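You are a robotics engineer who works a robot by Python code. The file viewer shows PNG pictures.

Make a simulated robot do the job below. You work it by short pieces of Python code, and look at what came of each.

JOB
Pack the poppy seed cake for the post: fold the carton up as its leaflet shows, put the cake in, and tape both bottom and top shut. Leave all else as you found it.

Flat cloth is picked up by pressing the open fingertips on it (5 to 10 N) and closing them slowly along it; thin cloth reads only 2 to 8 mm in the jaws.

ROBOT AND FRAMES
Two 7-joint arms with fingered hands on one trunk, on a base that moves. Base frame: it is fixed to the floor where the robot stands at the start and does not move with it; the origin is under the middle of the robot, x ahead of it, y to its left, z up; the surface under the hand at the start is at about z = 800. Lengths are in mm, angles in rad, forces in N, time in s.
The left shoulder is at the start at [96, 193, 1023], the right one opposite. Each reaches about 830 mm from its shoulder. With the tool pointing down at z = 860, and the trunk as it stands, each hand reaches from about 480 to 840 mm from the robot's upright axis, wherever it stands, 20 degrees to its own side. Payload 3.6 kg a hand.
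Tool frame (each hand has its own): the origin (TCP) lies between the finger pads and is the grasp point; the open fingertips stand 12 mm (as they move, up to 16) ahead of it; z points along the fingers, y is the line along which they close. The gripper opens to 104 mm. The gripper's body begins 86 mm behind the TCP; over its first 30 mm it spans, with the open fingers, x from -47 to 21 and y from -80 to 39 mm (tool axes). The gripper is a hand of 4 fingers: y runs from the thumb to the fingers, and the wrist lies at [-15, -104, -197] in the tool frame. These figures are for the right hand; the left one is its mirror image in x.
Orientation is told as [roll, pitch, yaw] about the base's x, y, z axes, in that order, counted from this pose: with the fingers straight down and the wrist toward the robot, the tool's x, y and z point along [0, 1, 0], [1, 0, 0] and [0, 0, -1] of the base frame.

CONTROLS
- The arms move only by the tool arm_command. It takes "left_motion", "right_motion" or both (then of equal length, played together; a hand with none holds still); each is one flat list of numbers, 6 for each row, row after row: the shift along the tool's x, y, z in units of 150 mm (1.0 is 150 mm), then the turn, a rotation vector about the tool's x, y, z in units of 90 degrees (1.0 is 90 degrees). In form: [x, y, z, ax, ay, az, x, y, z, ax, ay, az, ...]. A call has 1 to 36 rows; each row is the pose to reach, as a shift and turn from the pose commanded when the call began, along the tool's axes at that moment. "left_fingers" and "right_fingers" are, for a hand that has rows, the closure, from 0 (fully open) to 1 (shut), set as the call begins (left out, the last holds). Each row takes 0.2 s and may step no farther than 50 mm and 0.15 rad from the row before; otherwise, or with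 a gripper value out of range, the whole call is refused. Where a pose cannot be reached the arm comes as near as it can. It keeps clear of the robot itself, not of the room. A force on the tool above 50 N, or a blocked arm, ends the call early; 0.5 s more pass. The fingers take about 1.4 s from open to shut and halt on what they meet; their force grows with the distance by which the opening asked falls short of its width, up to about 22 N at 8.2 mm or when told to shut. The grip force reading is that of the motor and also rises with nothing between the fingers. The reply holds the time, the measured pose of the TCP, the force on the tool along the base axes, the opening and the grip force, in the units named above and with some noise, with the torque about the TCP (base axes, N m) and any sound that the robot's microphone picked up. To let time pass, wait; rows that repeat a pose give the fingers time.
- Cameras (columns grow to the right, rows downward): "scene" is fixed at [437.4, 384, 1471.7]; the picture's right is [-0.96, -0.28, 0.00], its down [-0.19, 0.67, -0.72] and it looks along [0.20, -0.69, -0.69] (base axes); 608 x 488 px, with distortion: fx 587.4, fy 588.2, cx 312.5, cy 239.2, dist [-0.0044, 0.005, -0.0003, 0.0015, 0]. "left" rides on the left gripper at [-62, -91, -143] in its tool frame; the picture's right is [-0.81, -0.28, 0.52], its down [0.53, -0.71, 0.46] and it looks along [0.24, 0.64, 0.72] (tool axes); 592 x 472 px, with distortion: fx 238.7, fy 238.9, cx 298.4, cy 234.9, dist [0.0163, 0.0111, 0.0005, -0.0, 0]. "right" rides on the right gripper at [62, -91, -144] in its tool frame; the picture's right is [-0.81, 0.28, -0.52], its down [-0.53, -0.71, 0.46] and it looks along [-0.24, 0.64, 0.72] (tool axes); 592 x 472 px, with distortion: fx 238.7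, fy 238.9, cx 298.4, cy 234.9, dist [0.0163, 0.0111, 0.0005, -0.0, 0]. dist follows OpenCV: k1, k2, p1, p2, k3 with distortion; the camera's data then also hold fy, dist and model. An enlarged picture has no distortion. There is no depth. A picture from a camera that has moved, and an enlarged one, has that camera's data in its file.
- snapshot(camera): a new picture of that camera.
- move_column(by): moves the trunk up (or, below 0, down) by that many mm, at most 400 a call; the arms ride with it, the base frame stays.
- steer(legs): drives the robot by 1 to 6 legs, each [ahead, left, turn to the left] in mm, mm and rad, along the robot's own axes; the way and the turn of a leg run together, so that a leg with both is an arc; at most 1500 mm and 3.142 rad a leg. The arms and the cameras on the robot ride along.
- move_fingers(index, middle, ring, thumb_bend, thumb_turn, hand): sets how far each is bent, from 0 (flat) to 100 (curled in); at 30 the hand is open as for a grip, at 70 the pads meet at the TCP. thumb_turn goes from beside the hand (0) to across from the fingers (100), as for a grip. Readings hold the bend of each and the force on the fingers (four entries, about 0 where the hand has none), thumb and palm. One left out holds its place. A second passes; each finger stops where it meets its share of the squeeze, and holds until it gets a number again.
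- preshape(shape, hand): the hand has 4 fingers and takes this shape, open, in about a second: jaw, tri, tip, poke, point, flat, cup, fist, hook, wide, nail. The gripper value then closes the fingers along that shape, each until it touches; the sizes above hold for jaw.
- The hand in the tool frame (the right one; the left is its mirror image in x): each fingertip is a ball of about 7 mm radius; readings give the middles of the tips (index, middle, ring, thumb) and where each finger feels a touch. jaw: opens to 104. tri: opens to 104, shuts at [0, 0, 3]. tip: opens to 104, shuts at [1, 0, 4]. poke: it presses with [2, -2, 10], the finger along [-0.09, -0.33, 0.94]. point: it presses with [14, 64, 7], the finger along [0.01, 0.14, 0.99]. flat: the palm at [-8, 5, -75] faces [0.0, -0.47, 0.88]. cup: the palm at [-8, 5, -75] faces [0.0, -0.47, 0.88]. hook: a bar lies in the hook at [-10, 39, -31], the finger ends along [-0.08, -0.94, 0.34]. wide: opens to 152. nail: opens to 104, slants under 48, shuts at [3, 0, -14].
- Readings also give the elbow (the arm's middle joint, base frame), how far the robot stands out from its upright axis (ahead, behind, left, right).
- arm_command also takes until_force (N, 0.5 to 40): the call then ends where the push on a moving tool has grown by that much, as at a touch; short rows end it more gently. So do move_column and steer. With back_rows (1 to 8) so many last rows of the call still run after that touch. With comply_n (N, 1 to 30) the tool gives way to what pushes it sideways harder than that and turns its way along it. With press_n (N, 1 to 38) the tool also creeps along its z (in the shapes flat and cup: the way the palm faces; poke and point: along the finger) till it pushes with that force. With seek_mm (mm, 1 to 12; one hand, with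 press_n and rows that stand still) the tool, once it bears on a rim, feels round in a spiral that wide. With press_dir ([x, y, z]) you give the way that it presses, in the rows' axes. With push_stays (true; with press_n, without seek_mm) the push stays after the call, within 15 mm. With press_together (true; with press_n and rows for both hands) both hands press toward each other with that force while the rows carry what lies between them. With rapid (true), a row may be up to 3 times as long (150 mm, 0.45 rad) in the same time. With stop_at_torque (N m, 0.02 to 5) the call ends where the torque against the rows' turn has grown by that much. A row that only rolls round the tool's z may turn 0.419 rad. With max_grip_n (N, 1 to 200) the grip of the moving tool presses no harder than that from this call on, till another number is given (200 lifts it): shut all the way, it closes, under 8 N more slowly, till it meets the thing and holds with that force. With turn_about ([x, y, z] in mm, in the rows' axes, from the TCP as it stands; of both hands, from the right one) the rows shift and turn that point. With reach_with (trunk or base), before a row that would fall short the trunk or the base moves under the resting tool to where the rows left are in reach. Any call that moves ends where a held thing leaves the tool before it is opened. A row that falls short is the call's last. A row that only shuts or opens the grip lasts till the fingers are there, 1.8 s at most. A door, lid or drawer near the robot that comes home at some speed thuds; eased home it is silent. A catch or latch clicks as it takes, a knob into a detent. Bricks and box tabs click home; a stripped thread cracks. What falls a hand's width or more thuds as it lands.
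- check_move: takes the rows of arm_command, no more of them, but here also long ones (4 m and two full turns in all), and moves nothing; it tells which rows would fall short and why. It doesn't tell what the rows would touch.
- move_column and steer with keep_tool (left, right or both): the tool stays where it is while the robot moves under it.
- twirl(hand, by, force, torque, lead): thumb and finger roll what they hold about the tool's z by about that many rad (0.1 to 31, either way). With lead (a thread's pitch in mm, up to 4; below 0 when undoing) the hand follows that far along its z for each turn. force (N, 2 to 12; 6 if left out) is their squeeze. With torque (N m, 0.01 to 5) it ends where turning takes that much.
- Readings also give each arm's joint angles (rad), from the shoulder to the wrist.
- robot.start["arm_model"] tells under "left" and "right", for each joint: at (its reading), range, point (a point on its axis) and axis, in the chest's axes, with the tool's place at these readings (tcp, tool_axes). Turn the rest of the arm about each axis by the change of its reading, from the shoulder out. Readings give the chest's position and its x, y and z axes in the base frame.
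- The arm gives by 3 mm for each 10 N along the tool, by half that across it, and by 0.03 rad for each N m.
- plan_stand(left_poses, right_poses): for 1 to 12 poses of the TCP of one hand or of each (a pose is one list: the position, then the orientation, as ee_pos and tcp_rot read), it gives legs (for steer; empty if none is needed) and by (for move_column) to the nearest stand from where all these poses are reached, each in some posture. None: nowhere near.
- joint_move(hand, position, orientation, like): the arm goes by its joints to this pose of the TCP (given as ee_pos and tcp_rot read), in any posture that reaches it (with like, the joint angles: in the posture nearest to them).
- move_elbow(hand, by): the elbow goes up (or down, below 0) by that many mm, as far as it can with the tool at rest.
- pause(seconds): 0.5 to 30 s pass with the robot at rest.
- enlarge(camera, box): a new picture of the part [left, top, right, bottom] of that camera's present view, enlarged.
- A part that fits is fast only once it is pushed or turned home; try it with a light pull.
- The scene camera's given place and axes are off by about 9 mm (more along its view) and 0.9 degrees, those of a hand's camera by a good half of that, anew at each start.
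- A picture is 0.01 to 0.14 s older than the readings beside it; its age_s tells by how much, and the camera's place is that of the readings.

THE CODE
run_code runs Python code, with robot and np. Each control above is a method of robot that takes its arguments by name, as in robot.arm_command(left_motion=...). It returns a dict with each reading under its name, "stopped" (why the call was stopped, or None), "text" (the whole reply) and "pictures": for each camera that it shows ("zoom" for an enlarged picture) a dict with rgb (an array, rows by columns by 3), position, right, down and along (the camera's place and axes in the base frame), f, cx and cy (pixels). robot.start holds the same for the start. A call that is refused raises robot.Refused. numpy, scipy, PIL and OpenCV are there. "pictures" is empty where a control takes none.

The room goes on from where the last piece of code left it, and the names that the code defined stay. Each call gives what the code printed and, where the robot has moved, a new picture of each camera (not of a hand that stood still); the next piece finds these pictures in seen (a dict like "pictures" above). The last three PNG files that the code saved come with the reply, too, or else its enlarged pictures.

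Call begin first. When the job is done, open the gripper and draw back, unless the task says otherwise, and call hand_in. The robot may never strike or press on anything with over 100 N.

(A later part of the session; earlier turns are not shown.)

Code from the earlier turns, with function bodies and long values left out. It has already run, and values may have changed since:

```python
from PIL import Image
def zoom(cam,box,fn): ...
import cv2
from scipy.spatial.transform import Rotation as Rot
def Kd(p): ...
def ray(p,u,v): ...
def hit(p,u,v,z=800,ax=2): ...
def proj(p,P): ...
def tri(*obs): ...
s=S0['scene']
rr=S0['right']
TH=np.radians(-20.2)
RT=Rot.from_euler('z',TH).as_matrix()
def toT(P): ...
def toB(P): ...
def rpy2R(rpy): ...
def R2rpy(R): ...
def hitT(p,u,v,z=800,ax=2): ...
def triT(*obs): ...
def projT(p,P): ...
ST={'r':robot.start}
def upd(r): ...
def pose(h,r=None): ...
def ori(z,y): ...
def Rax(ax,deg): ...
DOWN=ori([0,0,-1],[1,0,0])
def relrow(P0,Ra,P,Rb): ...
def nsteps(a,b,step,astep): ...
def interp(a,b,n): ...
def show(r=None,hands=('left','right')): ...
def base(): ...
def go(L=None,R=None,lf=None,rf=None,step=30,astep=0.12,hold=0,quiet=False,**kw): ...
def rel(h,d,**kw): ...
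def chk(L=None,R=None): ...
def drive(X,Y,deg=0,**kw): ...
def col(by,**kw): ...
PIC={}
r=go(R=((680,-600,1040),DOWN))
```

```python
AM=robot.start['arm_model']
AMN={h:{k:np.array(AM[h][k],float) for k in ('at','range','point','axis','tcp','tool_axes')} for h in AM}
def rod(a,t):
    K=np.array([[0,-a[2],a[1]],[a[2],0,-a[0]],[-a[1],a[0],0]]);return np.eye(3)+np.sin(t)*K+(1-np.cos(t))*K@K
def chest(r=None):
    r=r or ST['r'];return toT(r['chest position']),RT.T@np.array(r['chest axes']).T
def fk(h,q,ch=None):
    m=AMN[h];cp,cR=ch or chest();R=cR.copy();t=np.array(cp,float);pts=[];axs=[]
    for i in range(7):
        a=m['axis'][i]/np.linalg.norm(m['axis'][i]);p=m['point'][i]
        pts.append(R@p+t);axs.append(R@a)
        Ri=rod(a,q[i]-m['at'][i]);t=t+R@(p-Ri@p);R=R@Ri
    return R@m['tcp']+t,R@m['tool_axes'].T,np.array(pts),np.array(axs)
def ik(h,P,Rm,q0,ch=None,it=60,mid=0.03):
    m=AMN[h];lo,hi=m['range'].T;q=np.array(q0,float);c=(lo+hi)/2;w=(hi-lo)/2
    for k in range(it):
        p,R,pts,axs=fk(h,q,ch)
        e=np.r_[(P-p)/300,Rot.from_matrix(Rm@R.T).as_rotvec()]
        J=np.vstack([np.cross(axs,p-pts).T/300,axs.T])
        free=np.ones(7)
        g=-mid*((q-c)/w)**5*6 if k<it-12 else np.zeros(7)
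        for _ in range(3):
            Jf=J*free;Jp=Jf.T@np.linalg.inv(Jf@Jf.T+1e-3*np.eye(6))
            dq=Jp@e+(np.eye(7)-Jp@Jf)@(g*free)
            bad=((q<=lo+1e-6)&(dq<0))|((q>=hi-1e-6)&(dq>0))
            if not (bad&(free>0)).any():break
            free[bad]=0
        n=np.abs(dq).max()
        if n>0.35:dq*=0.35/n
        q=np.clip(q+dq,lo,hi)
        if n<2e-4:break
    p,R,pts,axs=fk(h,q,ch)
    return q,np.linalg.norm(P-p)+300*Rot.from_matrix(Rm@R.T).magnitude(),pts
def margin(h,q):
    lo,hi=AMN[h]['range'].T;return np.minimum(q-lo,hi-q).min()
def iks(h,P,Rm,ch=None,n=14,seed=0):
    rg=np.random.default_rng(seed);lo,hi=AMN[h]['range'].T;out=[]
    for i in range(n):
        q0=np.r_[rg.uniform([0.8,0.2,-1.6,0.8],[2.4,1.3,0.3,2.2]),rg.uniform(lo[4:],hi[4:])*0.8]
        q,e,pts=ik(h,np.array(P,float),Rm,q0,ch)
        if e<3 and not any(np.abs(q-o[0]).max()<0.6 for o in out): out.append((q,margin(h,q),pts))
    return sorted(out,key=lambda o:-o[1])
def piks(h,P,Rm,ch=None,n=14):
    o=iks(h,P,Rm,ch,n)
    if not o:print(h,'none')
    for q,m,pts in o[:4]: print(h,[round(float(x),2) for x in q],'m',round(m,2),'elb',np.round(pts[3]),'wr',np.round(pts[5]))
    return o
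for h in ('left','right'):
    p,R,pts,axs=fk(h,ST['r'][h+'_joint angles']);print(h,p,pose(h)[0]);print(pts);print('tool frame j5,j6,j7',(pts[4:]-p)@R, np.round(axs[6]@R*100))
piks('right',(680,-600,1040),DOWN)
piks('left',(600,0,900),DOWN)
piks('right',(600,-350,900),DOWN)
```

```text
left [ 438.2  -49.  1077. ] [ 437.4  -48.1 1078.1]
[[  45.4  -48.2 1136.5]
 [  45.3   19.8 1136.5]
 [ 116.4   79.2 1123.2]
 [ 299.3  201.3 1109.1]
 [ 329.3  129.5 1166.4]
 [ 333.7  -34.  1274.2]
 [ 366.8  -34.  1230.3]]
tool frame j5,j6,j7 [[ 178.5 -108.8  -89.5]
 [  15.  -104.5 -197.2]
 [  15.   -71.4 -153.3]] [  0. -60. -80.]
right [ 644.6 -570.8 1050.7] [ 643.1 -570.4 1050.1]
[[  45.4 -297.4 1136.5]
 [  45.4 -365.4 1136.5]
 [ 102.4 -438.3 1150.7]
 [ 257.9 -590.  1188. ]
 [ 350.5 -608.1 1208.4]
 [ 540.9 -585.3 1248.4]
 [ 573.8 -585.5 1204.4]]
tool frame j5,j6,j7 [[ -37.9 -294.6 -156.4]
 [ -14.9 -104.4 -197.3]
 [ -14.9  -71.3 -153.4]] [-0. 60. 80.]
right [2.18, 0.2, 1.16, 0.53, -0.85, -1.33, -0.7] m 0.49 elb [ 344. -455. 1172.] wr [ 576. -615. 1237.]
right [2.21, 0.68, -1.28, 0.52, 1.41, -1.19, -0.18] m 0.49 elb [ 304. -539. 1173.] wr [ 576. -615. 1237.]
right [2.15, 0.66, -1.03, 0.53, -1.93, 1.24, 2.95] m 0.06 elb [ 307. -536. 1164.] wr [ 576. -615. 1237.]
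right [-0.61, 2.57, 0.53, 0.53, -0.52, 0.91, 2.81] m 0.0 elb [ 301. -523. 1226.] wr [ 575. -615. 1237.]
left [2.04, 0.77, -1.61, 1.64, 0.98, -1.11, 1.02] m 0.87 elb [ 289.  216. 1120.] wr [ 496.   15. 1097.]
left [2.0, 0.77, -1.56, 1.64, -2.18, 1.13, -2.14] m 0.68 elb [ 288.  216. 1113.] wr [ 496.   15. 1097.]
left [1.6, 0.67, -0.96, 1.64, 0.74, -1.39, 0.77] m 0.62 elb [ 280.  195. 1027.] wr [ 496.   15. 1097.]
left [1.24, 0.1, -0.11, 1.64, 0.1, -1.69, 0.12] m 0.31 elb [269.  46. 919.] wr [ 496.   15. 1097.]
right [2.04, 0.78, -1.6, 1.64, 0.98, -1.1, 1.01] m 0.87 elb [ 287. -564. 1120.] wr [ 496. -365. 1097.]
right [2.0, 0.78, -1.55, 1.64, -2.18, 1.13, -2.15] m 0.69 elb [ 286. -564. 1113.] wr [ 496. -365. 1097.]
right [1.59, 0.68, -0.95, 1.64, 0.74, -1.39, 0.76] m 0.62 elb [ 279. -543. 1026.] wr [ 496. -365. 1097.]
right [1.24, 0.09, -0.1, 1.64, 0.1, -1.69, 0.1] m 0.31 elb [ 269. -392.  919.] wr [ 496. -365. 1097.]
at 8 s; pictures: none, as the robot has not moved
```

```python
def jmove(h,P,Rm,like=None):
    a=dict(hand=h,position=[float(x) for x in toB(P)],orientation=[float(x) for x in R2rpy(RT@Rm)])
    if like is not None:a['like']=[float(x) for x in like]
    r=upd(robot.joint_move(**a));show(r,(h,));print(r[h+'_joint angles']);return r
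def snap(cam,fn=None,name=None,scale=1):
    r=robot.snapshot(camera=cam);p=r['pictures'][cam]
    if name:PIC[name]=p
    if fn:
        im=Image.fromarray(p['rgb'])
        if scale!=1:im=im.resize((int(im.width*scale),int(im.height*scale)),Image.LANCZOS)
        im.save(fn)
    return p
def zoomat(cam,P,half,fn,name=None):
    p=snap(cam);u,v=projT(p,P)[0];H,W=p['rgb'].shape[:2];hw=half;hh=half*H/W
    u=min(max(u,hw),W-hw);v=min(max(v,hh),H-hh)
    z=zoom(cam,[int(u-hw),int(v-hh),int(u+hw),int(v+hh)],fn)
    if name:PIC[name]=z
    return z
go(R=((520,-560,1100),DOWN))
o=piks('right',(520,-560,1100),DOWN)
q,e,_=ik('right',np.array([520,-560,1100.]),DOWN,[2.04,0.78,-1.3,1.64,1.0,-1.3,0.6]);print(q,e)
jmove('right',(520,-560,1100),DOWN,q)
```

```text
R P [ 521.4 -558.5 1101.3] z [   0.   -0. -100.] y [100.  -0.   0.] F [0.1 0.3 0.8] gap 103.7 g 0.1 ff [0.0, 0.1, 0.0, 0.1, 0.0, 0.1] elb [ 158. -653. 1190.]
right [2.11, 1.23, -1.07, 1.63, 1.36, -1.48, 0.36] m 0.52 elb [ 175. -650. 1155.] wr [ 416. -575. 1297.]
right [0.03, 2.01, 0.67, 1.63, -1.41, 1.06, -2.77] m 0.23 elb [ 136. -641. 1259.] wr [ 416. -575. 1297.]
right [2.16, 1.24, -1.14, 1.63, -1.76, 1.46, -2.77] m 0.23 elb [ 172. -651. 1160.] wr [ 416. -575. 1297.]
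right [2.33, -0.28, 1.36, 1.63, -1.18, -1.68, -1.29] m 0.12 elb [ 343. -306. 1217.] wr [ 416. -575. 1297.]
[ 2.1  1.2 -1.1  1.6  1.4 -1.5  0.4] 0.00012174033710929711
R P [ 518.6 -559.9 1099.6] z [  -0.    0. -100.] y [100.  -0.  -0.] F [-0.3 -0.4  0.2] gap 103.8 g 0.1 ff [0.0, 0.0, 0.0, 0.1, 0.1, 0.0] elb [ 175. -648. 1157.]
[2.133, 1.225, -1.093, 1.63, 1.368, -1.48, 0.367]
at 15 s; pictures: scene, right
```

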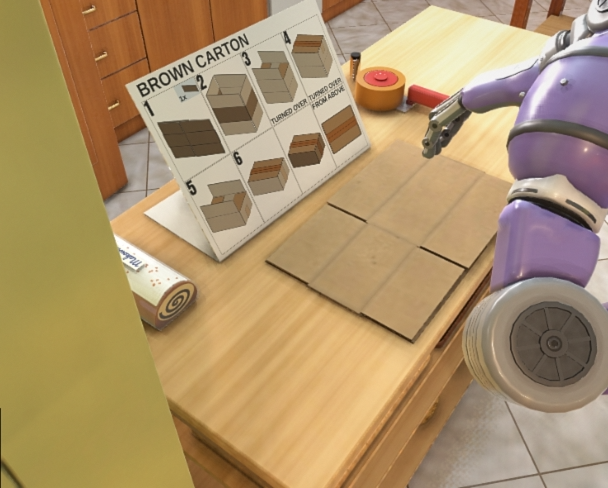

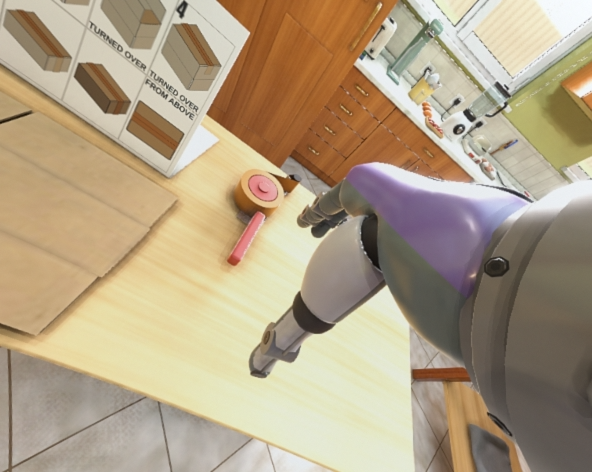

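```python
PIC['g2']=seen['right']
drive(90,-450);show()
Rv=Rax('z',15)@DOWN
piks('right',(790,-650,950),Rv)
chk(R=((790,-650,950),Rv))
```

```text
base T [  85.9 -443.1] heading rel -0.6 chest [ 145.1 -442.2 1149.4] trunk [-372.0, 164.0] out [627.0, 267.0, 451.0, 543.0]
L P [ 556.1 -322.4 1079.5] z [   0.    0. -100.] y [100.  -1.   0.] F [-0.   0.6 -0.1] gap 103.8 g 0.0 ff [0.0, 0.0, 0.0, 0.0, 0.1, 0.0] elb [ 416.  -70. 1113.]
R P [ 633.8 -834.2 1099.9] z [  -0.    0. -100.] y [100.  -1.  -0.] F [-0.2  0.2  0.4] gap 103.8 g 0.0 ff [0.1, 0.1, 0.0, 0.0, 0.0, 0.0] elb [ 287. -921. 1157.]
right [2.07, 0.65, -1.49, 1.15, 1.36, -0.99, 0.28] m 0.9 elb [ 426. -802. 1134.] wr [ 693. -692. 1147.]
right [1.76, 0.54, -0.86, 1.15, 0.97, -1.27, 0.15] m 0.74 elb [ 430. -779. 1065.] wr [ 693. -692. 1147.]
right [1.58, -0.03, 0.24, 1.15, 0.03, -1.59, -0.42] m 0.37 elb [ 446. -634. 1008.] wr [ 693. -692. 1147.]
right [2.09, 0.65, -1.53, 1.15, -1.76, 0.98, -2.86] m 0.14 elb [ 426. -803. 1139.] wr [ 693. -691. 1147.]
every row is in reach
right fingertips at the last pose, as now bent (base frame): [[576.0, -883.0, 947.0], [576.0, -900.0, 946.0], [575.0, -917.0, 950.0], [459.0, -879.0, 948.0]]
at 18 s; pictures: scene, right, left
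```

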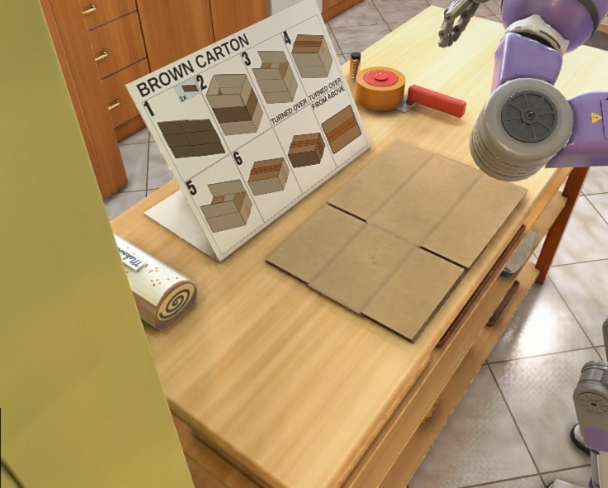

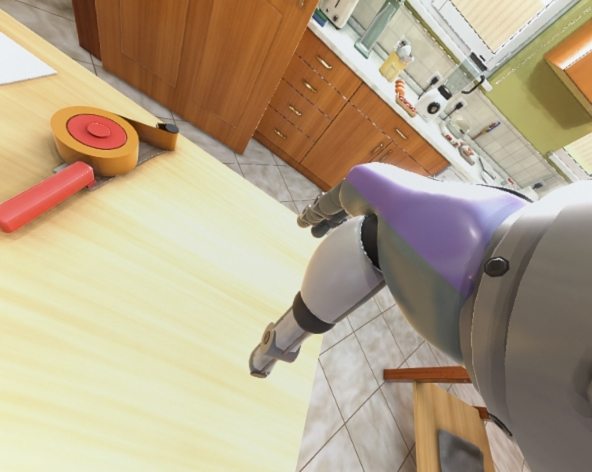

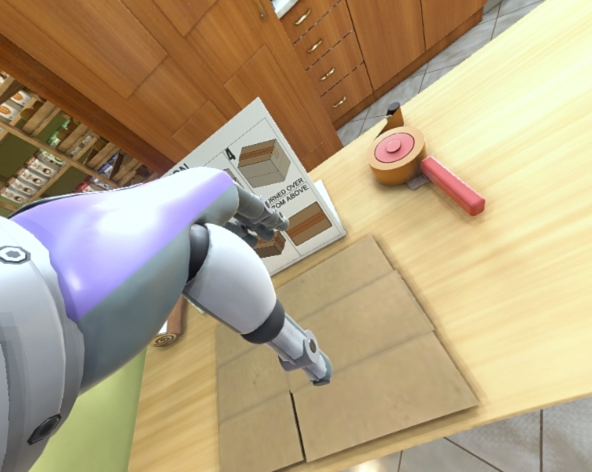

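```python
PIC['g3r']=seen['right'];PIC['g3l']=seen['left'];PIC['g3s']=seen['scene']
PIC['g3rz']=zoom('right',[0,85,190,237],'a.png')
PIC['g3lz']=zoom('left',[345,95,500,219],'b.png')
Rv=Rax('z',25)@DOWN
go(R=[((700,-700,1000),None),((870,-600,930),Rv)])
zoomat('right',(850,-500,820),130,'c.png','g4z');PIC['g4']=snap('right')
```

```text
R P [ 855.1 -610.2  936.3] z [   0.   -0. -100.] y [93. 38.  0.] F [-0.1 -0.7 -0.5] gap 103.8 g 0.2 ff [0.0, 0.0, 0.0, 0.1, 0.1, 0.1] elb [ 474. -655. 1135.]
>> right hand out of reach, approached as far as the arm can: row 13 (row 13: the arm is stretched; short by 22.0 mm and 0.052 rad)
  off target right 19.1 mm 2.8 deg
at 21 s; pictures: scene, right, a.png, b.png, c.png
```

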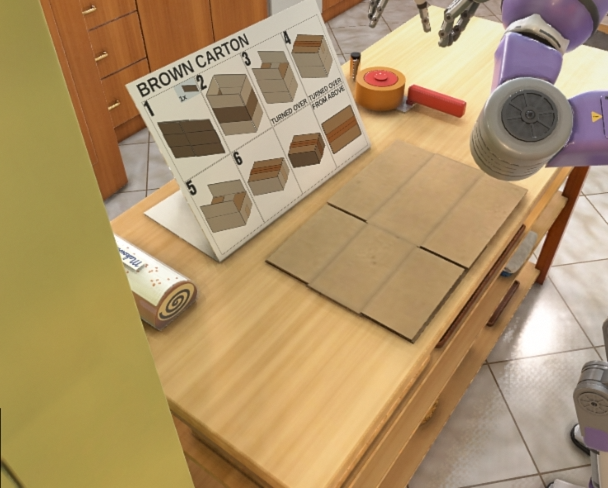

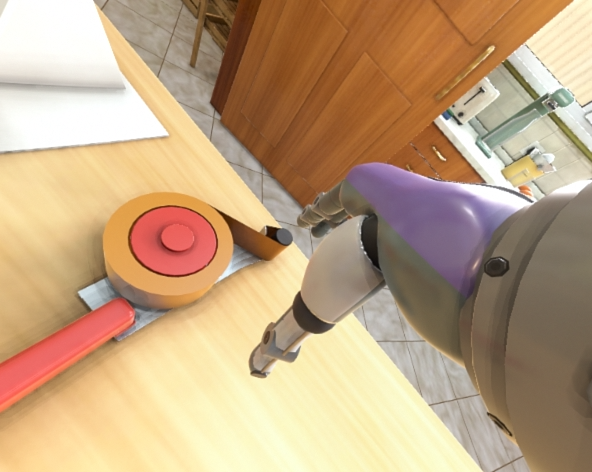

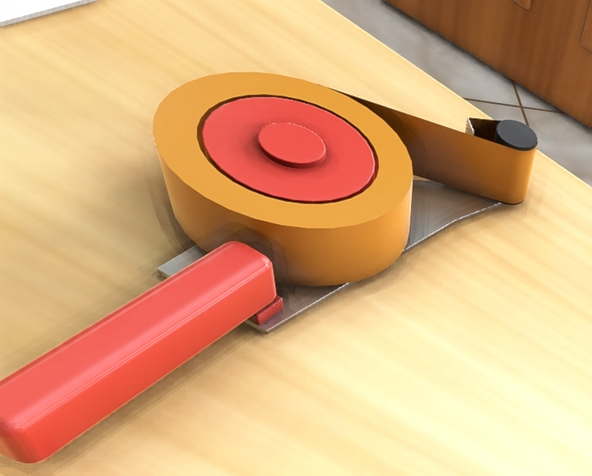

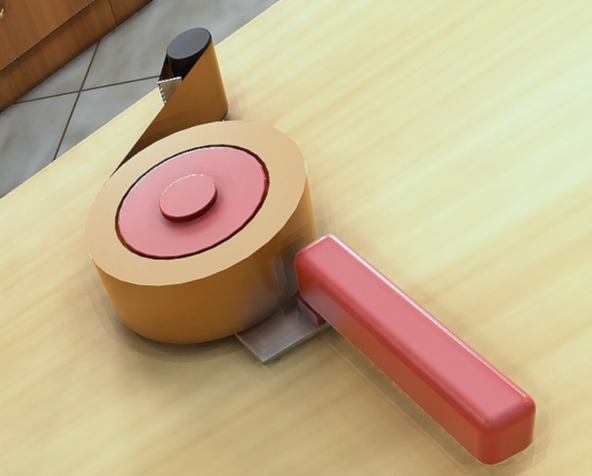

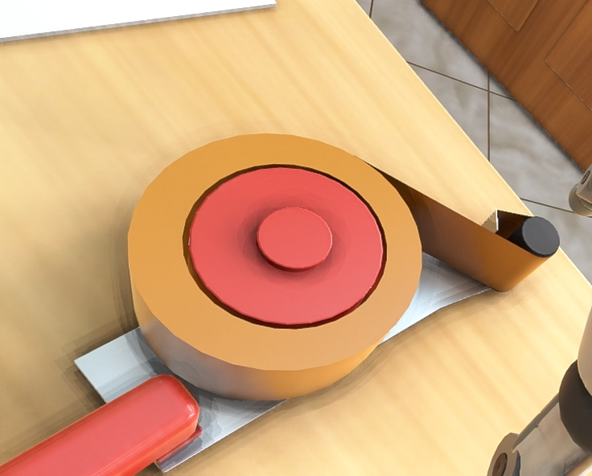

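```python
PIC['g4z2']=zoom('right',[250,210,310,265],'a.png')
G=PIC
print('roller top',triT((G['g3rz'],516,134),(G['g4z'],538,237),(G['g1z2'],430,187)))
print('roller top with left',triT((G['g3rz'],516,134),(G['g4z'],538,237),(G['g1z2'],430,187),(G['g3lz'],189,43),(G['gsz'],186,86)))
print('hub top',triT((G['g3rz'],292,143),(G['g4z'],295,237),(G['g1z2'],129,284),(G['g1z'],297,124)))
print('hub top w left',triT((G['g3rz'],292,143),(G['g4z'],295,237),(G['g1z2'],129,284),(G['g3lz'],188,196),(G['gsz'],339,221)))
print('blade tip top',triT((G['g3rz'],469,119),(G['g4z'],497,211),(G['g1z2'],350,161)))
print('plate corner',triT((G['g3rz'],157,270),(G['g4z'],75,360),(G['g1z'],190,241)),triT((G['g3rz'],265,332),(G['g4z'],162,471)))
def ortho(p,z,xr,yr,sc,fn=None,ax=2):
    xs=np.arange(xr[1],xr[0],-1/sc);ys=np.arange(yr[1],yr[0],-1/sc)
    X,Y=np.meshgrid(xs,ys,indexing='ij');P=np.stack([X,Y,np.full_like(X,z)],-1).reshape(-1,3)
    uv=projT(p,P).reshape(len(xs),len(ys),2).astype(np.float32)
    im=cv2.remap(np.ascontiguousarray(p['rgb']),uv[...,0],uv[...,1],cv2.INTER_CUBIC)
    g=50 if xr[1]-xr[0]>200 else 20
    for x in range(int(np.ceil(xr[0]/g)*g),int(xr[1]),g):
        v=int((xr[1]-x)*sc);im[v,::4]=(0,0,255);cv2.putText(im,str(x),(2,v-2),0,0.4,(0,0,255),1)
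    for y in range(int(np.ceil(yr[0]/g)*g),int(yr[1]),g):
        u=min(int((yr[1]-y)*sc),im.shape[1]-1);im[::4,u]=(0,0,255);cv2.putText(im,str(y),(u+2,12),0,0.4,(0,0,255),1)
    if fn:Image.fromarray(im).save(fn)
    return im
ortho(G['g4'],855,(660,1000),(-640,-400),2.5,'b.png');
ortho(G['g1z'],841,(660,1000),(-640,-400),2.5,'c.png');
```

```text
roller top (array([ 937.2, -572.4,  859.6]), [1.8, 1.8, 0.9])
roller top with left (array([ 950.9, -572.1,  847.1]), [6.3, 3.8, 1.6, 12.7, 10.0])
hub top (array([ 836.5, -512. ,  860.6]), [1.2, 1.7, 0.6, 0.4])
hub top w left (array([ 844.5, -510. ,  850.7]), [5.1, 4.1, 1.5, 10.6, 8.8])
blade tip top (array([ 929.4, -547.5,  856.1]), [1.2, 1.9, 1.1])
plate corner (array([ 762.8, -497.8,  807. ]), [0.9, 1.3, 0.4]) (array([ 761.6, -552.9,  808.4]), [0.5, 0.5])
at 21 s; pictures: a.png, b.png, c.png
```

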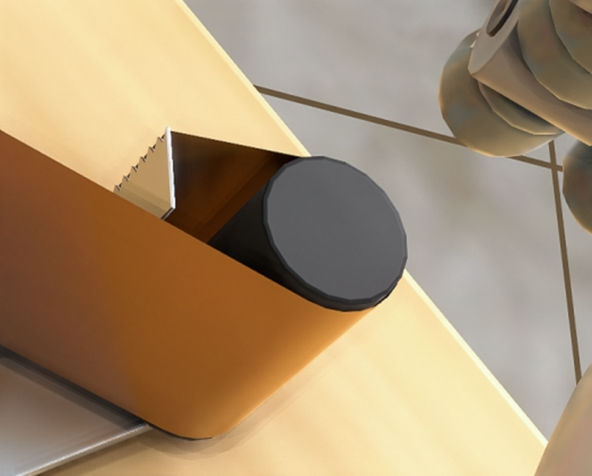

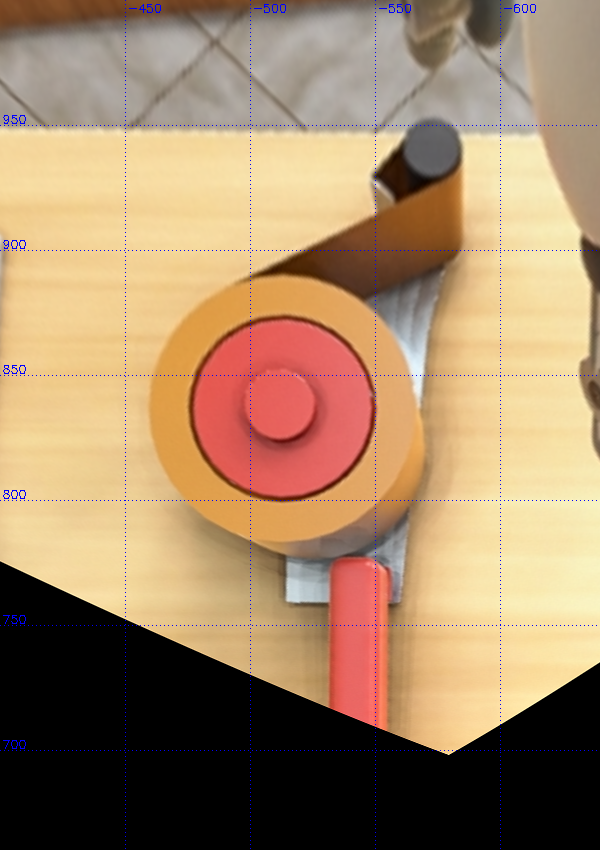

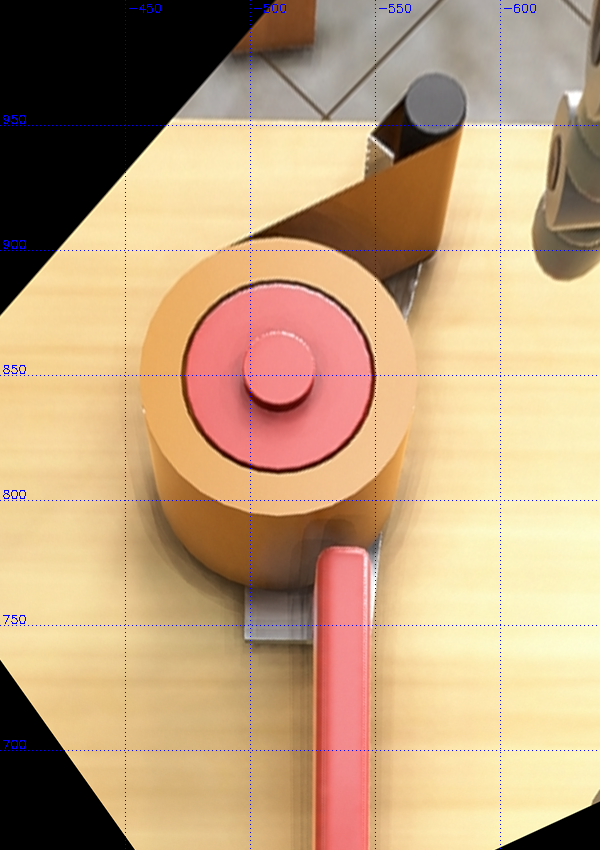

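```python
go(R=((640,-640,1080),DOWN),quiet=True)
drive(0,-176);show()
CAL=[]
def calshot(h):
    upd(robot.pause(seconds=0.5));p=snap(h);CAL.append((h,p,pose(h)));return p
def safe(h,P,Rm):
    q,e,pts=ik(h,np.array(P,float),Rm,ST['r'][h+'_joint angles'])
    return e<2 and margin(h,q)>0.05
def pitch(deg): return Rax('y',-deg)@DOWN
go(L=((480,120,1050),DOWN),quiet=True)
for P,yaw,pit,roll in [((560,-330,1030),0,0,0),((620,-300,1000),0,25,0),((600,-420,980),25,25,0),((600,-200,1000),-20,25,0),((640,-300,1150),0,10,0),((600,-300,950),0,45,-30),((620,-300,1050),0,30,35),((560,-330,1030),35,10,0)]:
    Rm=Rax('z',yaw)@Rax('x',roll)@pitch(pit)
    if safe('right',P,Rm):
        go(R=(P,Rm),quiet=True);calshot('right')
    else:print('skip',P)
go(R=((480,-480,1050),DOWN),quiet=True)
for P,yaw,pit,roll in [((560,60,1030),0,0,0),((620,40,1000),0,25,0),((600,130,980),-25,25,0),((600,-60,1000),20,25,0),((640,40,1150),0,10,0),((600,40,950),0,45,30),((620,40,1050),0,30,-35),((560,60,1030),-35,10,0)]:
    Rm=Rax('z',yaw)@Rax('x',roll)@pitch(pit)
    if safe('left',P,Rm):
        go(L=(P,Rm),quiet=True);calshot('left')
    else:print('skip',P)
def sheet(ims,fn,cols=4,sc=0.6):
    ims=[cv2.resize(i,None,fx=sc,fy=sc,interpolation=cv2.INTER_AREA) for i in ims]
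    H=max(i.shape[0] for i in ims);W=max(i.shape[1] for i in ims)
    S=np.zeros((H*((len(ims)+cols-1)//cols),W*cols,3),np.uint8)
    for k,i in enumerate(ims):S[k//cols*H:k//cols*H+i.shape[0],k%cols*W:k%cols*W+i.shape[1]]=i
    Image.fromarray(S).save(fn)
sheet([c[1]['rgb'] for c in CAL],'a.png',4,0.5);show()
```

```text
base T [   0.5 -174.5] heading rel 0.1 chest [  58.3 -178.  1145.5] trunk [-369.0, 167.0] out [630.0, 268.0, 450.0, 494.0]
L P [ 468.6  -53.4 1078.3] z [  -0.   -0. -100.] y [100.   0.  -0.] F [-0.1 -0.3 -0.6] gap 103.8 g 0.0 ff [0.1, 0.0, 0.0, 0.0, 0.0, 0.1] elb [ 330.  197. 1109.]
R P [ 554.9 -368.3 1079.1] z [  -0.    0. -100.] y [100.   1.  -0.] F [ 0.6 -0.1 -0.7] gap 103.8 g 0.0 ff [0.0, 0.0, 0.0, 0.0, 0.0, 0.0] elb [ 290. -598. 1164.]
L P [ 558.9   60.2 1029.5] z [ 14. -10. -99.] y [ 81. -57.  17.] F [-0.6  0.3  0.4] gap 103.9 g 0.0 ff [0.1, 0.1, 0.0, 0.0, 0.0, 0.1] elb [ 222.  289. 1111.]
R P [ 480.2 -477.  1046.6] z [  -0.    0. -100.] y [100.  -0.  -0.] F [-0.1 -0.5 -0.4] gap 103.8 g 0.0 ff [0.0, 0.0, 0.0, 0.1, 0.0, 0.0] elb [ 164. -670. 1153.]
at 67 s; pictures: scene, right, left, a.png
```

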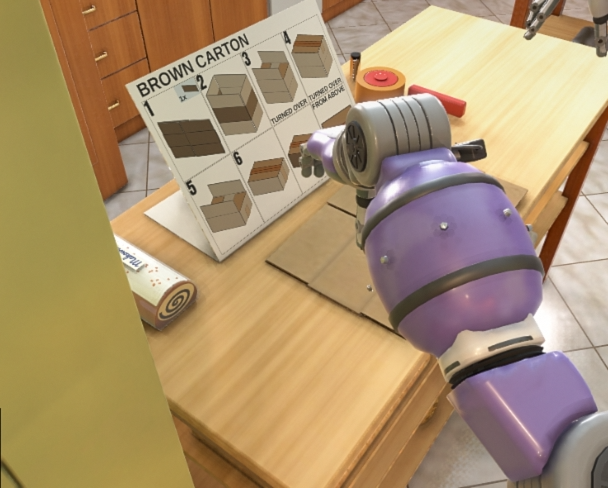

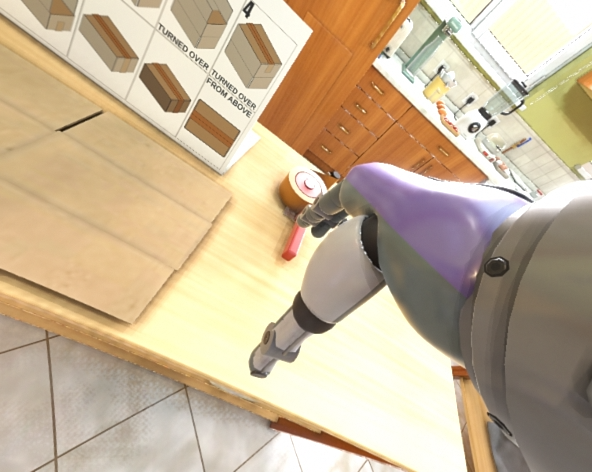

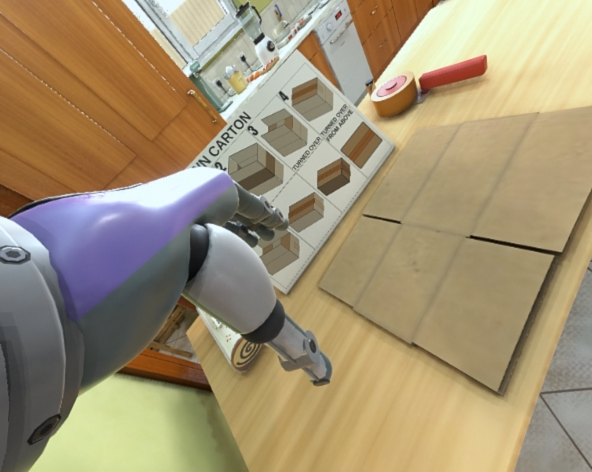

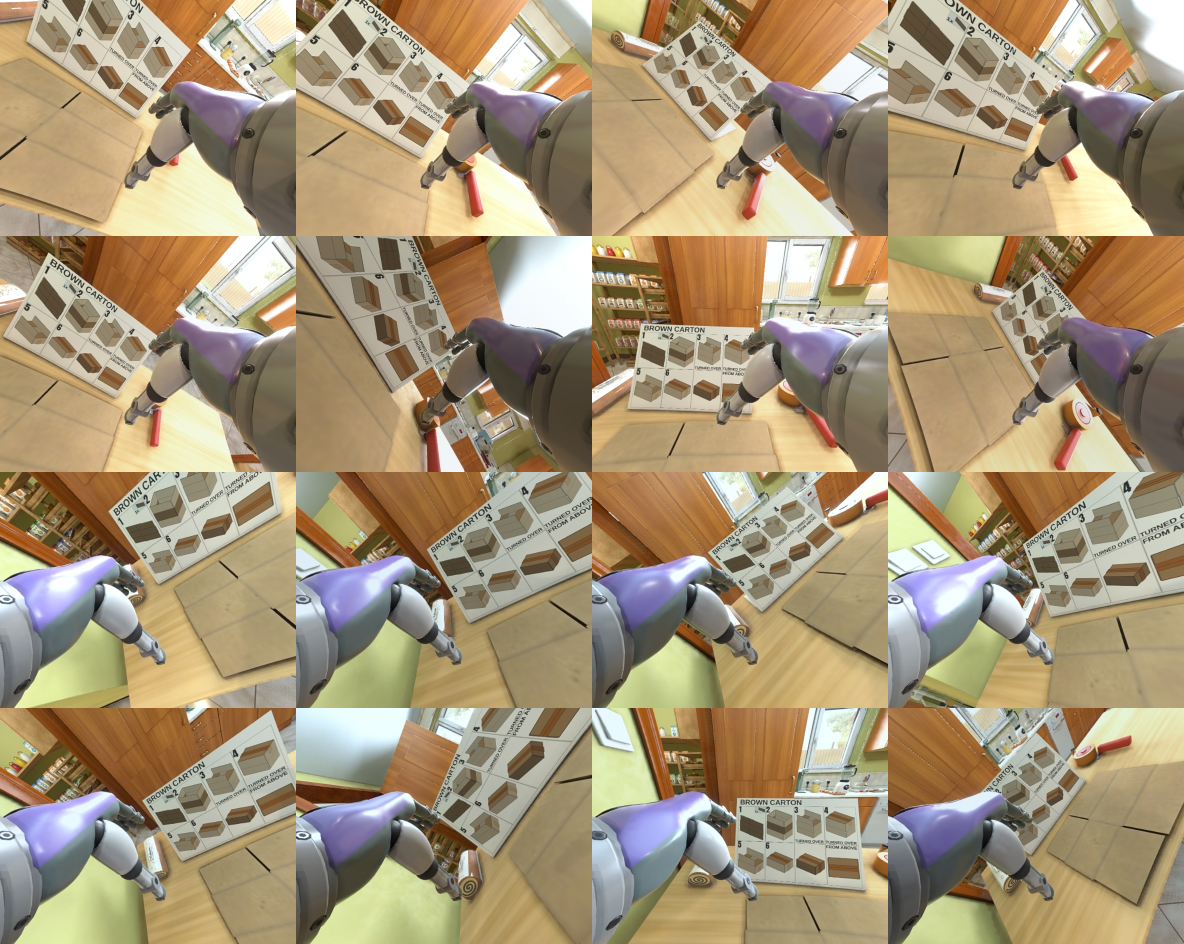

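```python
from scipy.optimize import least_squares
TL,e=triT((s,126,83),(rr,404,70));print(TL,e)
BL=np.array([780,76,803.]);BR=np.array([755,-325,803.])
ex=(BR-BL)/np.linalg.norm(BR-BL);ey=(TL-BL)-ex*((TL-BL)@ex);Hh=np.linalg.norm(ey);ey/=Hh;print(Hh,ey*100)
def rectL(p,sc=1.5):
    a=np.arange(-30,440,1/sc);b=np.arange(Hh+30,-30,-1/sc);B_,A_=np.meshgrid(b,a,indexing='ij')
    P=BL+A_[...,None]*ex+B_[...,None]*ey
    uv=projT(p,P.reshape(-1,3)).reshape(*A_.shape,2).astype(np.float32)
    return cv2.remap(np.ascontiguousarray(p['rgb']),uv[...,0],uv[...,1],cv2.INTER_CUBIC),uv,P
ref,uvr,Pg=rectL(s);gr=cv2.cvtColor(ref,cv2.COLOR_RGB2GRAY)
mask=np.zeros_like(gr);mask[70:-70,70:-80]=255
F=cv2.goodFeaturesToTrack(gr,90,0.03,22,mask=mask)[:,0].round().astype(int)
OBS=[(0,j,*uvr[v,u]) for j,(u,v) in enumerate(F)]
VIEWS=[('scene',s)]+[(c[0],c[1]) for c in CAL]
ims=[ref]
for i,(h,p) in enumerate(VIEWS[1:],1):
    im,uv,_=rectL(p);g=cv2.cvtColor(im,cv2.COLOR_RGB2GRAY);ims.append(im);c=[]
    for j,(u,v) in enumerate(F):
        w=22;sr=34
        if min(u,v)<w+sr:continue
        t=gr[v-w:v+w+1,u-w:u+w+1];S=g[v-w-sr:v+w+sr+1,u-w-sr:u+w+sr+1]
        m=cv2.matchTemplate(S,t,cv2.TM_CCOEFF_NORMED);_,mx,_,(x,y)=cv2.minMaxLoc(m)
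        if mx>0.8 and 0<x<m.shape[1]-1 and 0<y<m.shape[0]-1:
            dx=0.5*(m[y,x-1]-m[y,x+1])/(m[y,x-1]-2*m[y,x]+m[y,x+1]);dy=0.5*(m[y-1,x]-m[y+1,x])/(m[y-1,x]-2*m[y,x]+m[y+1,x])
            c.append((j,u+x+dx-sr,v+y+dy-sr))
    if len(c)<8:print(i,'few');continue
    c=np.array(c);H_,inl=cv2.findHomography(F[c[:,0].astype(int)].astype(float),c[:,1:],cv2.RANSAC,1.5)
    for j,x,y in c[inl[:,0]>0]:
        q=cv2.getRectSubPix(uv[...,0].copy(),(1,1),(x,y))[0,0],cv2.getRectSubPix(uv[...,1].copy(),(1,1),(x,y))[0,0]
        OBS.append((i,int(j),*q))
    print(i,h,int(inl.sum()),end='; ')
OBS=np.array(OBS);ab=np.array([[(Pg[v,u]-BL)@ex,(Pg[v,u]-BL)@ey] for u,v in F])
def corr(p,d):
    A=np.stack([p['right'],p['down'],p['along']],1);q=dict(p)
    q['position']=np.array(p['position'])+A@d[:3];A2=A@Rot.from_rotvec(d[3:]).as_matrix()
    q['right'],q['down'],q['along']=A2.T;return q
ci={'scene':0,'left':1,'right':2};nV=len(VIEWS)
def res(x):
    D=x[:18].reshape(3,6);pl=x[18:21];V=x[21:21+6*nV].reshape(nV,6);A=x[21+6*nV:].reshape(-1,2)
    n=np.cross(ex,ey);P=BL+A[:,:1]*ex+A[:,1:]*ey+(pl[0]+pl[1]*(A[:,:1]-200)/200+pl[2]*(A[:,1:]-150)/200)*n
    out=[]
    for i,(h,p) in enumerate(VIEWS):
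        o=OBS[OBS[:,0]==i]
        if len(o):out.append(((projT(corr(p,D[ci[h]]+V[i]),P[o[:,1].astype(int)])-o[:,2:])/0.4).ravel())
    out+= [(D/np.array([[6,6,9,.01,.01,.01],[3,3,4,.006,.006,.006],[3,3,4,.006,.006,.006]])).ravel(),(V/np.array([.5,.5,.5,.002,.002,.002])).ravel()]
    return np.concatenate(out)
x0=np.r_[np.zeros(21+6*nV),ab.ravel()]
sol=least_squares(res,x0,loss='soft_l1',x_scale='jac',max_nfev=15)
print('\nrms',np.sqrt(np.mean(res(x0)[:2*len(OBS)]**2))*.4,np.sqrt(np.mean(sol.fun[:2*len(OBS)]**2))*.4)
DC={h:sol.x[6*i:6*i+6] for h,i in ci.items()}
for h in DC:print(h,DC[h][:3],np.degrees(DC[h][3:]).round(2).tolist())
print(sol.x[18:21]); V=sol.x[21:21+6*nV].reshape(nV,6);print(V[:,:3].std(0),np.degrees(V[:,3:].std(0)).tolist())
Image.fromarray(ims[2]).save('a.png')
```

```text
[ 932.6   66.9 1059.6] [3.1, 3.1]
298.6580274607343 [51.1 -3.2 85.9]
1 right 61; 2 right 82; 3 right 84; 4 right 77; 5 right 83; 6 right 81; 7 right 79; 8 right 63; 9 left 62; 10 left 77; 11 left 74; 12 left 72; 13 left 86; 14 left 68; 15 left 82; 16 left 52; 
rms 6.711461343592962 0.10710163001421001
scene [ 0.4  0.1 -4.1] [0.0, 0.03, -0.02]
left [-0.1  4.9  3.7] [-1.05, -0.03, -0.08]
right [-2.6 -0.3  1.1] [-0.02, -0.15, -0.01]
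[ 0.5 -3.   1.2]
[1.7 1.7 3.2] [0.3223034622737667, 0.2180648718964136, 0.228482305545038]
at 67 s; pictures: a.png
```

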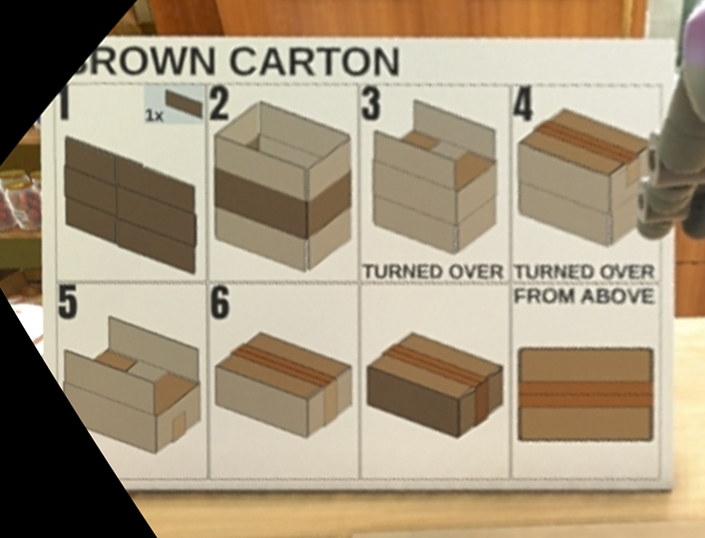

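```python
sol=least_squares(res,sol.x,x_scale='jac',max_nfev=40)
print('rms',np.sqrt(np.mean(sol.fun[:2*len(OBS)]**2))*.4,sol.status,sol.nfev)
DC={h:sol.x[6*i:6*i+6] for h,i in ci.items()}
for h in DC:print(h,DC[h][:3],np.degrees(DC[h][3:]).round(2).tolist())
print(sol.x[18:21]); V=sol.x[21:21+6*nV].reshape(nV,6);print(np.c_[V[:,:3],np.degrees(V[:,3:])*10])
for h,p,(P,R) in CAL[:3]+CAL[8:11]:
    print(h,R.T@(toT(p['position'])-P))
def corrz(pz,pfull,d):
    A=np.stack([pfull['right'],pfull['down'],pfull['along']],1);q=dict(pz)
    W=A@Rot.from_rotvec(d[3:]).as_matrix()@np.linalg.inv(A)
    q['position']=np.array(pz['position'])+A@d[:3]
    for k in ('right','down','along'):q[k]=W@np.array(pz[k])
    return q
C={'g3rz':corrz(G['g3rz'],G['g3r'],DC['right']),'g4z':corrz(G['g4z'],G['g4'],DC['right']),'g1z2':corrz(G['g1z2'],G['g1'],DC['right']),'g1z':corrz(G['g1z'],G['g1'],DC['right']),'g3lz':corrz(G['g3lz'],G['g3l'],DC['left']),'gsz':corrz(G['gsz'],s,DC['scene'])}
print('roller',triT((C['g3rz'],516,134),(C['g4z'],538,237),(C['g1z2'],430,187),(C['g3lz'],189,43),(C['gsz'],186,86)))
print('hub',triT((C['g3rz'],292,143),(C['g4z'],295,237),(C['g1z2'],129,284),(C['g3lz'],188,196),(C['gsz'],339,221)))
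print('plate corner',triT((C['g3rz'],157,270),(C['g4z'],75,360),(C['g1z'],190,241),(C['g3lz'],265,361),(C['gsz'],487,440)))
```

```text
rms 0.07586725035584962 3 7
scene [-1.   0.9 -8.4] [0.64, 0.47, 0.49]
left [ 4.  -0.7  1.1] [-0.47, 0.23, -0.29]
right [ 4.4  2.7 -1.2] [-0.19, 0.53, -0.11]
[0.8 0.3 2.9]
[[-0.   0.  -0.   0.3  0.2  0.2]
 [-0.2 -0.3  0.5  0.1  0.3  0.1]
 [-0.2 -0.5  0.5  0.8 -0.5  0.1]
 [-0.1  0.3 -0.2 -0.3 -0.9 -0.2]
 [ 0.5  0.4 -0.3 -0.7  1.2 -0.1]
 [ 0.4  0.2 -0.2  0.1  0.6  0.2]
 [-0.1 -0.1 -0.3  0.5 -0.3 -0. ]
 [-0.1  0.3 -0.1 -0.9 -0.3 -0.2]
 [ 0.  -0.2  0.1  0.2  0.5  0.1]
 [ 0.1 -0.1  0.2 -0.3  0.1 -0.1]
 [-0.3  0.2 -0.4 -0.5  0.4 -0.6]
 [-0.1  0.1 -0.1  0.  -0.6  1. ]
 [ 0.4 -0.3  0.5  0.2  1.1  0.3]
 [-0.4  0.1 -0.6  0.3 -0.1  0. ]
 [-0.2 -0.4  0.1  0.2  0.1 -0.8]
 [ 0.6  0.2  0.8 -0.5 -0.4 -0.2]
 [-0.1  0.1 -0.5 -0.  -0.4  0.1]]
right [  61.1  -92.4 -145.3]
right [  61.8  -92.2 -143.5]
right [  61.4  -91.4 -143.5]
left [ -63.4  -89.9 -143.7]
left [ -62.5  -90.5 -143.1]
left [ -63.4  -90.6 -143. ]
roller (array([ 943.9, -580.4,  855.3]), [1.4, 0.9, 1.8, 0.2, 0.9])
hub (array([ 839.9, -519.1,  857.4]), [1.0, 0.2, 1.4, 0.6, 0.5])
plate corner (array([ 765.4, -504.8,  802.3]), [1.0, 0.5, 1.6, 0.3, 1.0])
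at 67 s; pictures: none, as the robot has not moved
```

```python
def snap(cam,fn=None,name=None,scale=1):
    r=robot.snapshot(camera=cam);p0=r['pictures'][cam];p=corr(p0,DC[cam]);p['raw']=p0;p['cam']=cam
    if name:PIC[name]=p
    if fn:
        im=Image.fromarray(p['rgb'])
        if scale!=1:im=im.resize((int(im.width*scale),int(im.height*scale)),Image.LANCZOS)
        im.save(fn)
    return p
def cs(cam): 
    p=corr(seen[cam],DC[cam]);p['raw']=seen[cam];return p
def zoom(cam,box,fn=None,name=None,full=None):
    full=full or snap(cam)
    p=corrz(robot.enlarge(camera=cam,box=[int(b) for b in box])['pictures']['zoom'],full['raw'],DC[cam])
    if fn:Image.fromarray(p['rgb']).save(fn)
    if name:PIC[name]=p
    return p
def zoomat(cam,P,half,fn=None,name=None):
    p=snap(cam);u,v=projT(p,P)[0];H,W=p['rgb'].shape[:2];hw=half;hh=half*H/W
    u=min(max(u,hw),W-hw);v=min(max(v,hh),H-hh)
    return zoom(cam,[u-hw,v-hh,u+hw,v+hh],fn,name,p)
CAMT={'right':np.array([62,-91,-144.]),'left':np.array([-62,-91,-143.])}
SC0=corr(s,DC['scene'])
for n,uv in dict(c_farleft=(265,262),c_nearleft=(414,342),c_nearright=(527,189),slot_near=(467,269),leafL=(220,261),leafR=(371,148),leafback=(144,214),cakeA=(160,331),cakeB=(196,303)).items():
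    print(n,hitT(SC0,*uv))
ortho(corr(CAL[4][1],DC['right']),805,(400,800),(-450,100),2,'a.png')
ortho(corr(CAL[8][1],DC['left']),805,(400,800),(-450,100),2,'b.png')
Rm=Rax('z',10)@Rax('x',35)@pitch(45)
P=np.array([330,-230,880.])-Rm@CAMT['right'];print(P)
piks('right',P,Rm)
```

```text
c_farleft [725.5  24.4 800. ]
c_nearleft [454.2  24.  800. ]
c_nearright [ 452.8 -404.   800. ]
slot_near [ 454.8 -151.5  800. ]
leafL [786.   65.3 800. ]
leafR [ 755.3 -348.4  800. ]
leafback [973.2  57.5 800. ]
cakeA [760.5 221.1 800. ]
cakeB [755.3 152.4 800. ]
Traceback (most recent call last):
  File "code17", line 25, in <module>
    ortho(corr(CAL[4][1],DC['right']),805,(400,800),(-450,100),2,'a.png')
    ~~~~~^^^^^^^^^^^^^^^^^^^^^^^^^^^^^^^^^^^^^^^^^^^^^^^^^^^^^^^^^^^^^^^^
  File "code13", line 16, in ortho
    v=int((xr[1]-x)*sc);im[v,::4]=(0,0,255);cv2.putText(im,str(x),(2,v-2),0,0.4,(0,0,255),1)
                        ~~^^^^^^^
IndexError: index 800 is out of bounds for axis 0 with size 800
at 67 s; pictures: none, as the robot has not moved
```

```python
def ortho(p,c,ar,br,sc,fn=None,ax=2):
    """ax=2: plane z=c, up=X(ar), left=Y(br). ax=0: plane X=c, up=Z(ar), left=Y(br). ax=1: plane Y=c, up=Z(ar), left=X(br)."""
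    xs=np.arange(ar[1],ar[0],-1/sc);ys=np.arange(br[1],br[0],-1/sc)
    A,B=np.meshgrid(xs,ys,indexing='ij');Cc=np.full_like(A,c)
    P=np.stack({2:[A,B,Cc],0:[Cc,B,A],1:[B,Cc,A]}[ax],-1).reshape(-1,3)
    uv=projT(p,P).reshape(len(xs),len(ys),2).astype(np.float32)
    beh=((toB(P)-p['position'])@p['along']<1).reshape(A.shape);uv[beh]=-9
    im=cv2.remap(np.ascontiguousarray(p['rgb']),uv[...,0],uv[...,1],cv2.INTER_CUBIC)
    g=50 if max(ar[1]-ar[0],br[1]-br[0])>220 else 20
    for x in range(int(np.ceil(ar[0]/g)*g),int(ar[1]),g):
        v=min(int((ar[1]-x)*sc),im.shape[0]-1);im[v,::4]=(0,0,255);cv2.putText(im,str(x),(2,v-2),0,0.4,(0,0,255),1)
    for y in range(int(np.ceil(br[0]/g)*g),int(br[1]),g):
        u=min(int((br[1]-y)*sc),im.shape[1]-1);im[::4,u]=(0,0,255);cv2.putText(im,str(y),(u+2,12),0,0.4,(0,0,255),1)
    if fn:Image.fromarray(im).save(fn)
    return im
ortho(corr(CAL[4][1],DC['right']),805,(400,800),(-450,100),2,'a.png')
ortho(corr(CAL[8][1],DC['left']),805,(400,800),(-450,100),2,'b.png')
Rm=Rax('z',10)@Rax('x',35)@pitch(45)
P=np.array([330,-230,880.])-Rm@CAMT['right'];print(P)
piks('right',P,Rm)
```

```text
[ 498.7 -230.   813.7]
right [0.95, 0.79, -1.28, 2.04, 2.22, 0.95, -0.84] m 0.47 elb [ 183. -573.  928.] wr [ 297. -316.  859.]
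right [0.44, 0.5, -0.62, 2.04, -0.82, -0.53, 1.79] m 0.47 elb [  78. -505.  859.] wr [ 297. -316.  859.]
right [0.23, 0.01, -0.19, 2.04, 0.22, -0.31, 0.36] m 0.41 elb [  14. -368.  835.] wr [ 297. -316.  859.]
right [0.21, -0.37, 0.08, 2.04, -2.31, 0.53, 2.6] m 0.03 elb [  14. -258.  856.] wr [ 297. -316.  859.]
at 67 s; pictures: a.png, b.png
```

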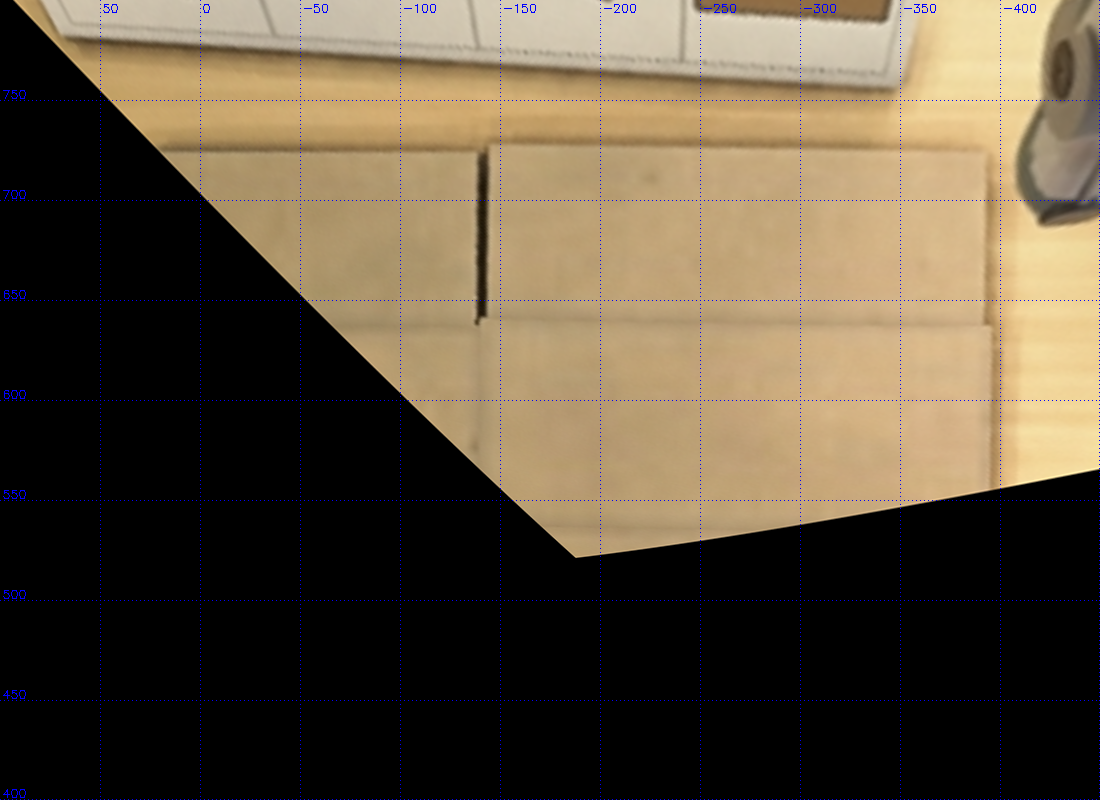

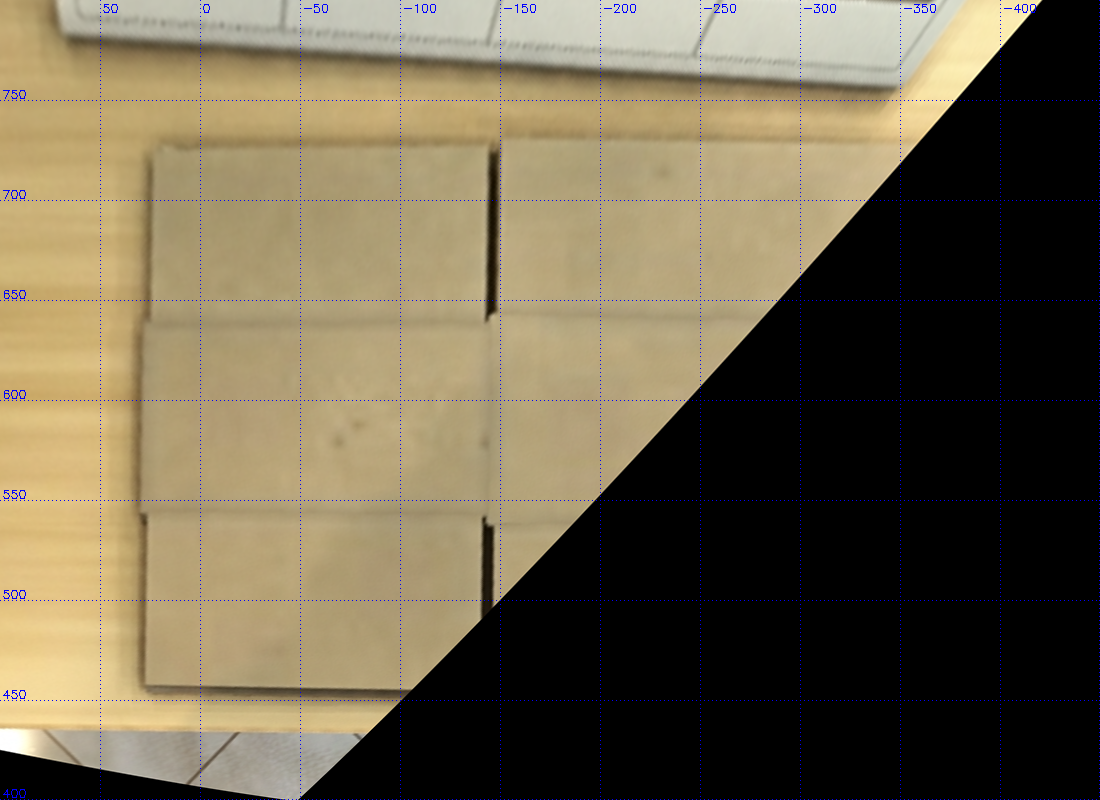

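```python
go(L=((480,150,1050),DOWN),quiet=True)
Rm=Rax('z',0)@pitch(70)@Rax('z',0)
Rm=Rax('x',20)@pitch(70)
P=np.array([330,-230,885.])-Rm@CAMT['right'];print(P,'thumb',P+Rm@[0,-60,2],'wrist',P+Rm@[-15,-104,-197])
o=piks('right',P,Rm)
chk(R=[((520,-400,1000),Rax('x',10)@pitch(35)),(P,Rm)])
```

```text
[ 496.4 -300.7  897.9] thumb [ 477.8 -281.1  844.2] wrist [ 275.8 -304.4  864.2]
right [0.68, 0.71, -1.02, 2.1, 1.76, 1.22, -1.08] m 0.41 elb [ 132. -554.  895.] wr [ 275. -304.  864.]
right [0.31, 0.36, -0.51, 2.1, -1.61, -0.72, 2.01] m 0.41 elb [  37. -468.  847.] wr [ 275. -304.  864.]
right [0.15, -0.1, -0.16, 2.1, 0.87, 0.22, -0.7] m 0.3 elb [ -12. -334.  844.] wr [ 275. -304.  864.]
right [0.13, -0.29, -0.04, 2.1, -0.35, 0.15, 0.43] m 0.11 elb [ -13. -280.  856.] wr [ 275. -304.  864.]
every row is in reach
right fingertips at the last pose, as now bent (base frame): [[379.0, -476.0, 952.0], [375.0, -492.0, 947.0], [366.0, -507.0, 944.0], [352.0, -433.0, 847.0]]
at 69 s; pictures: scene, left
```

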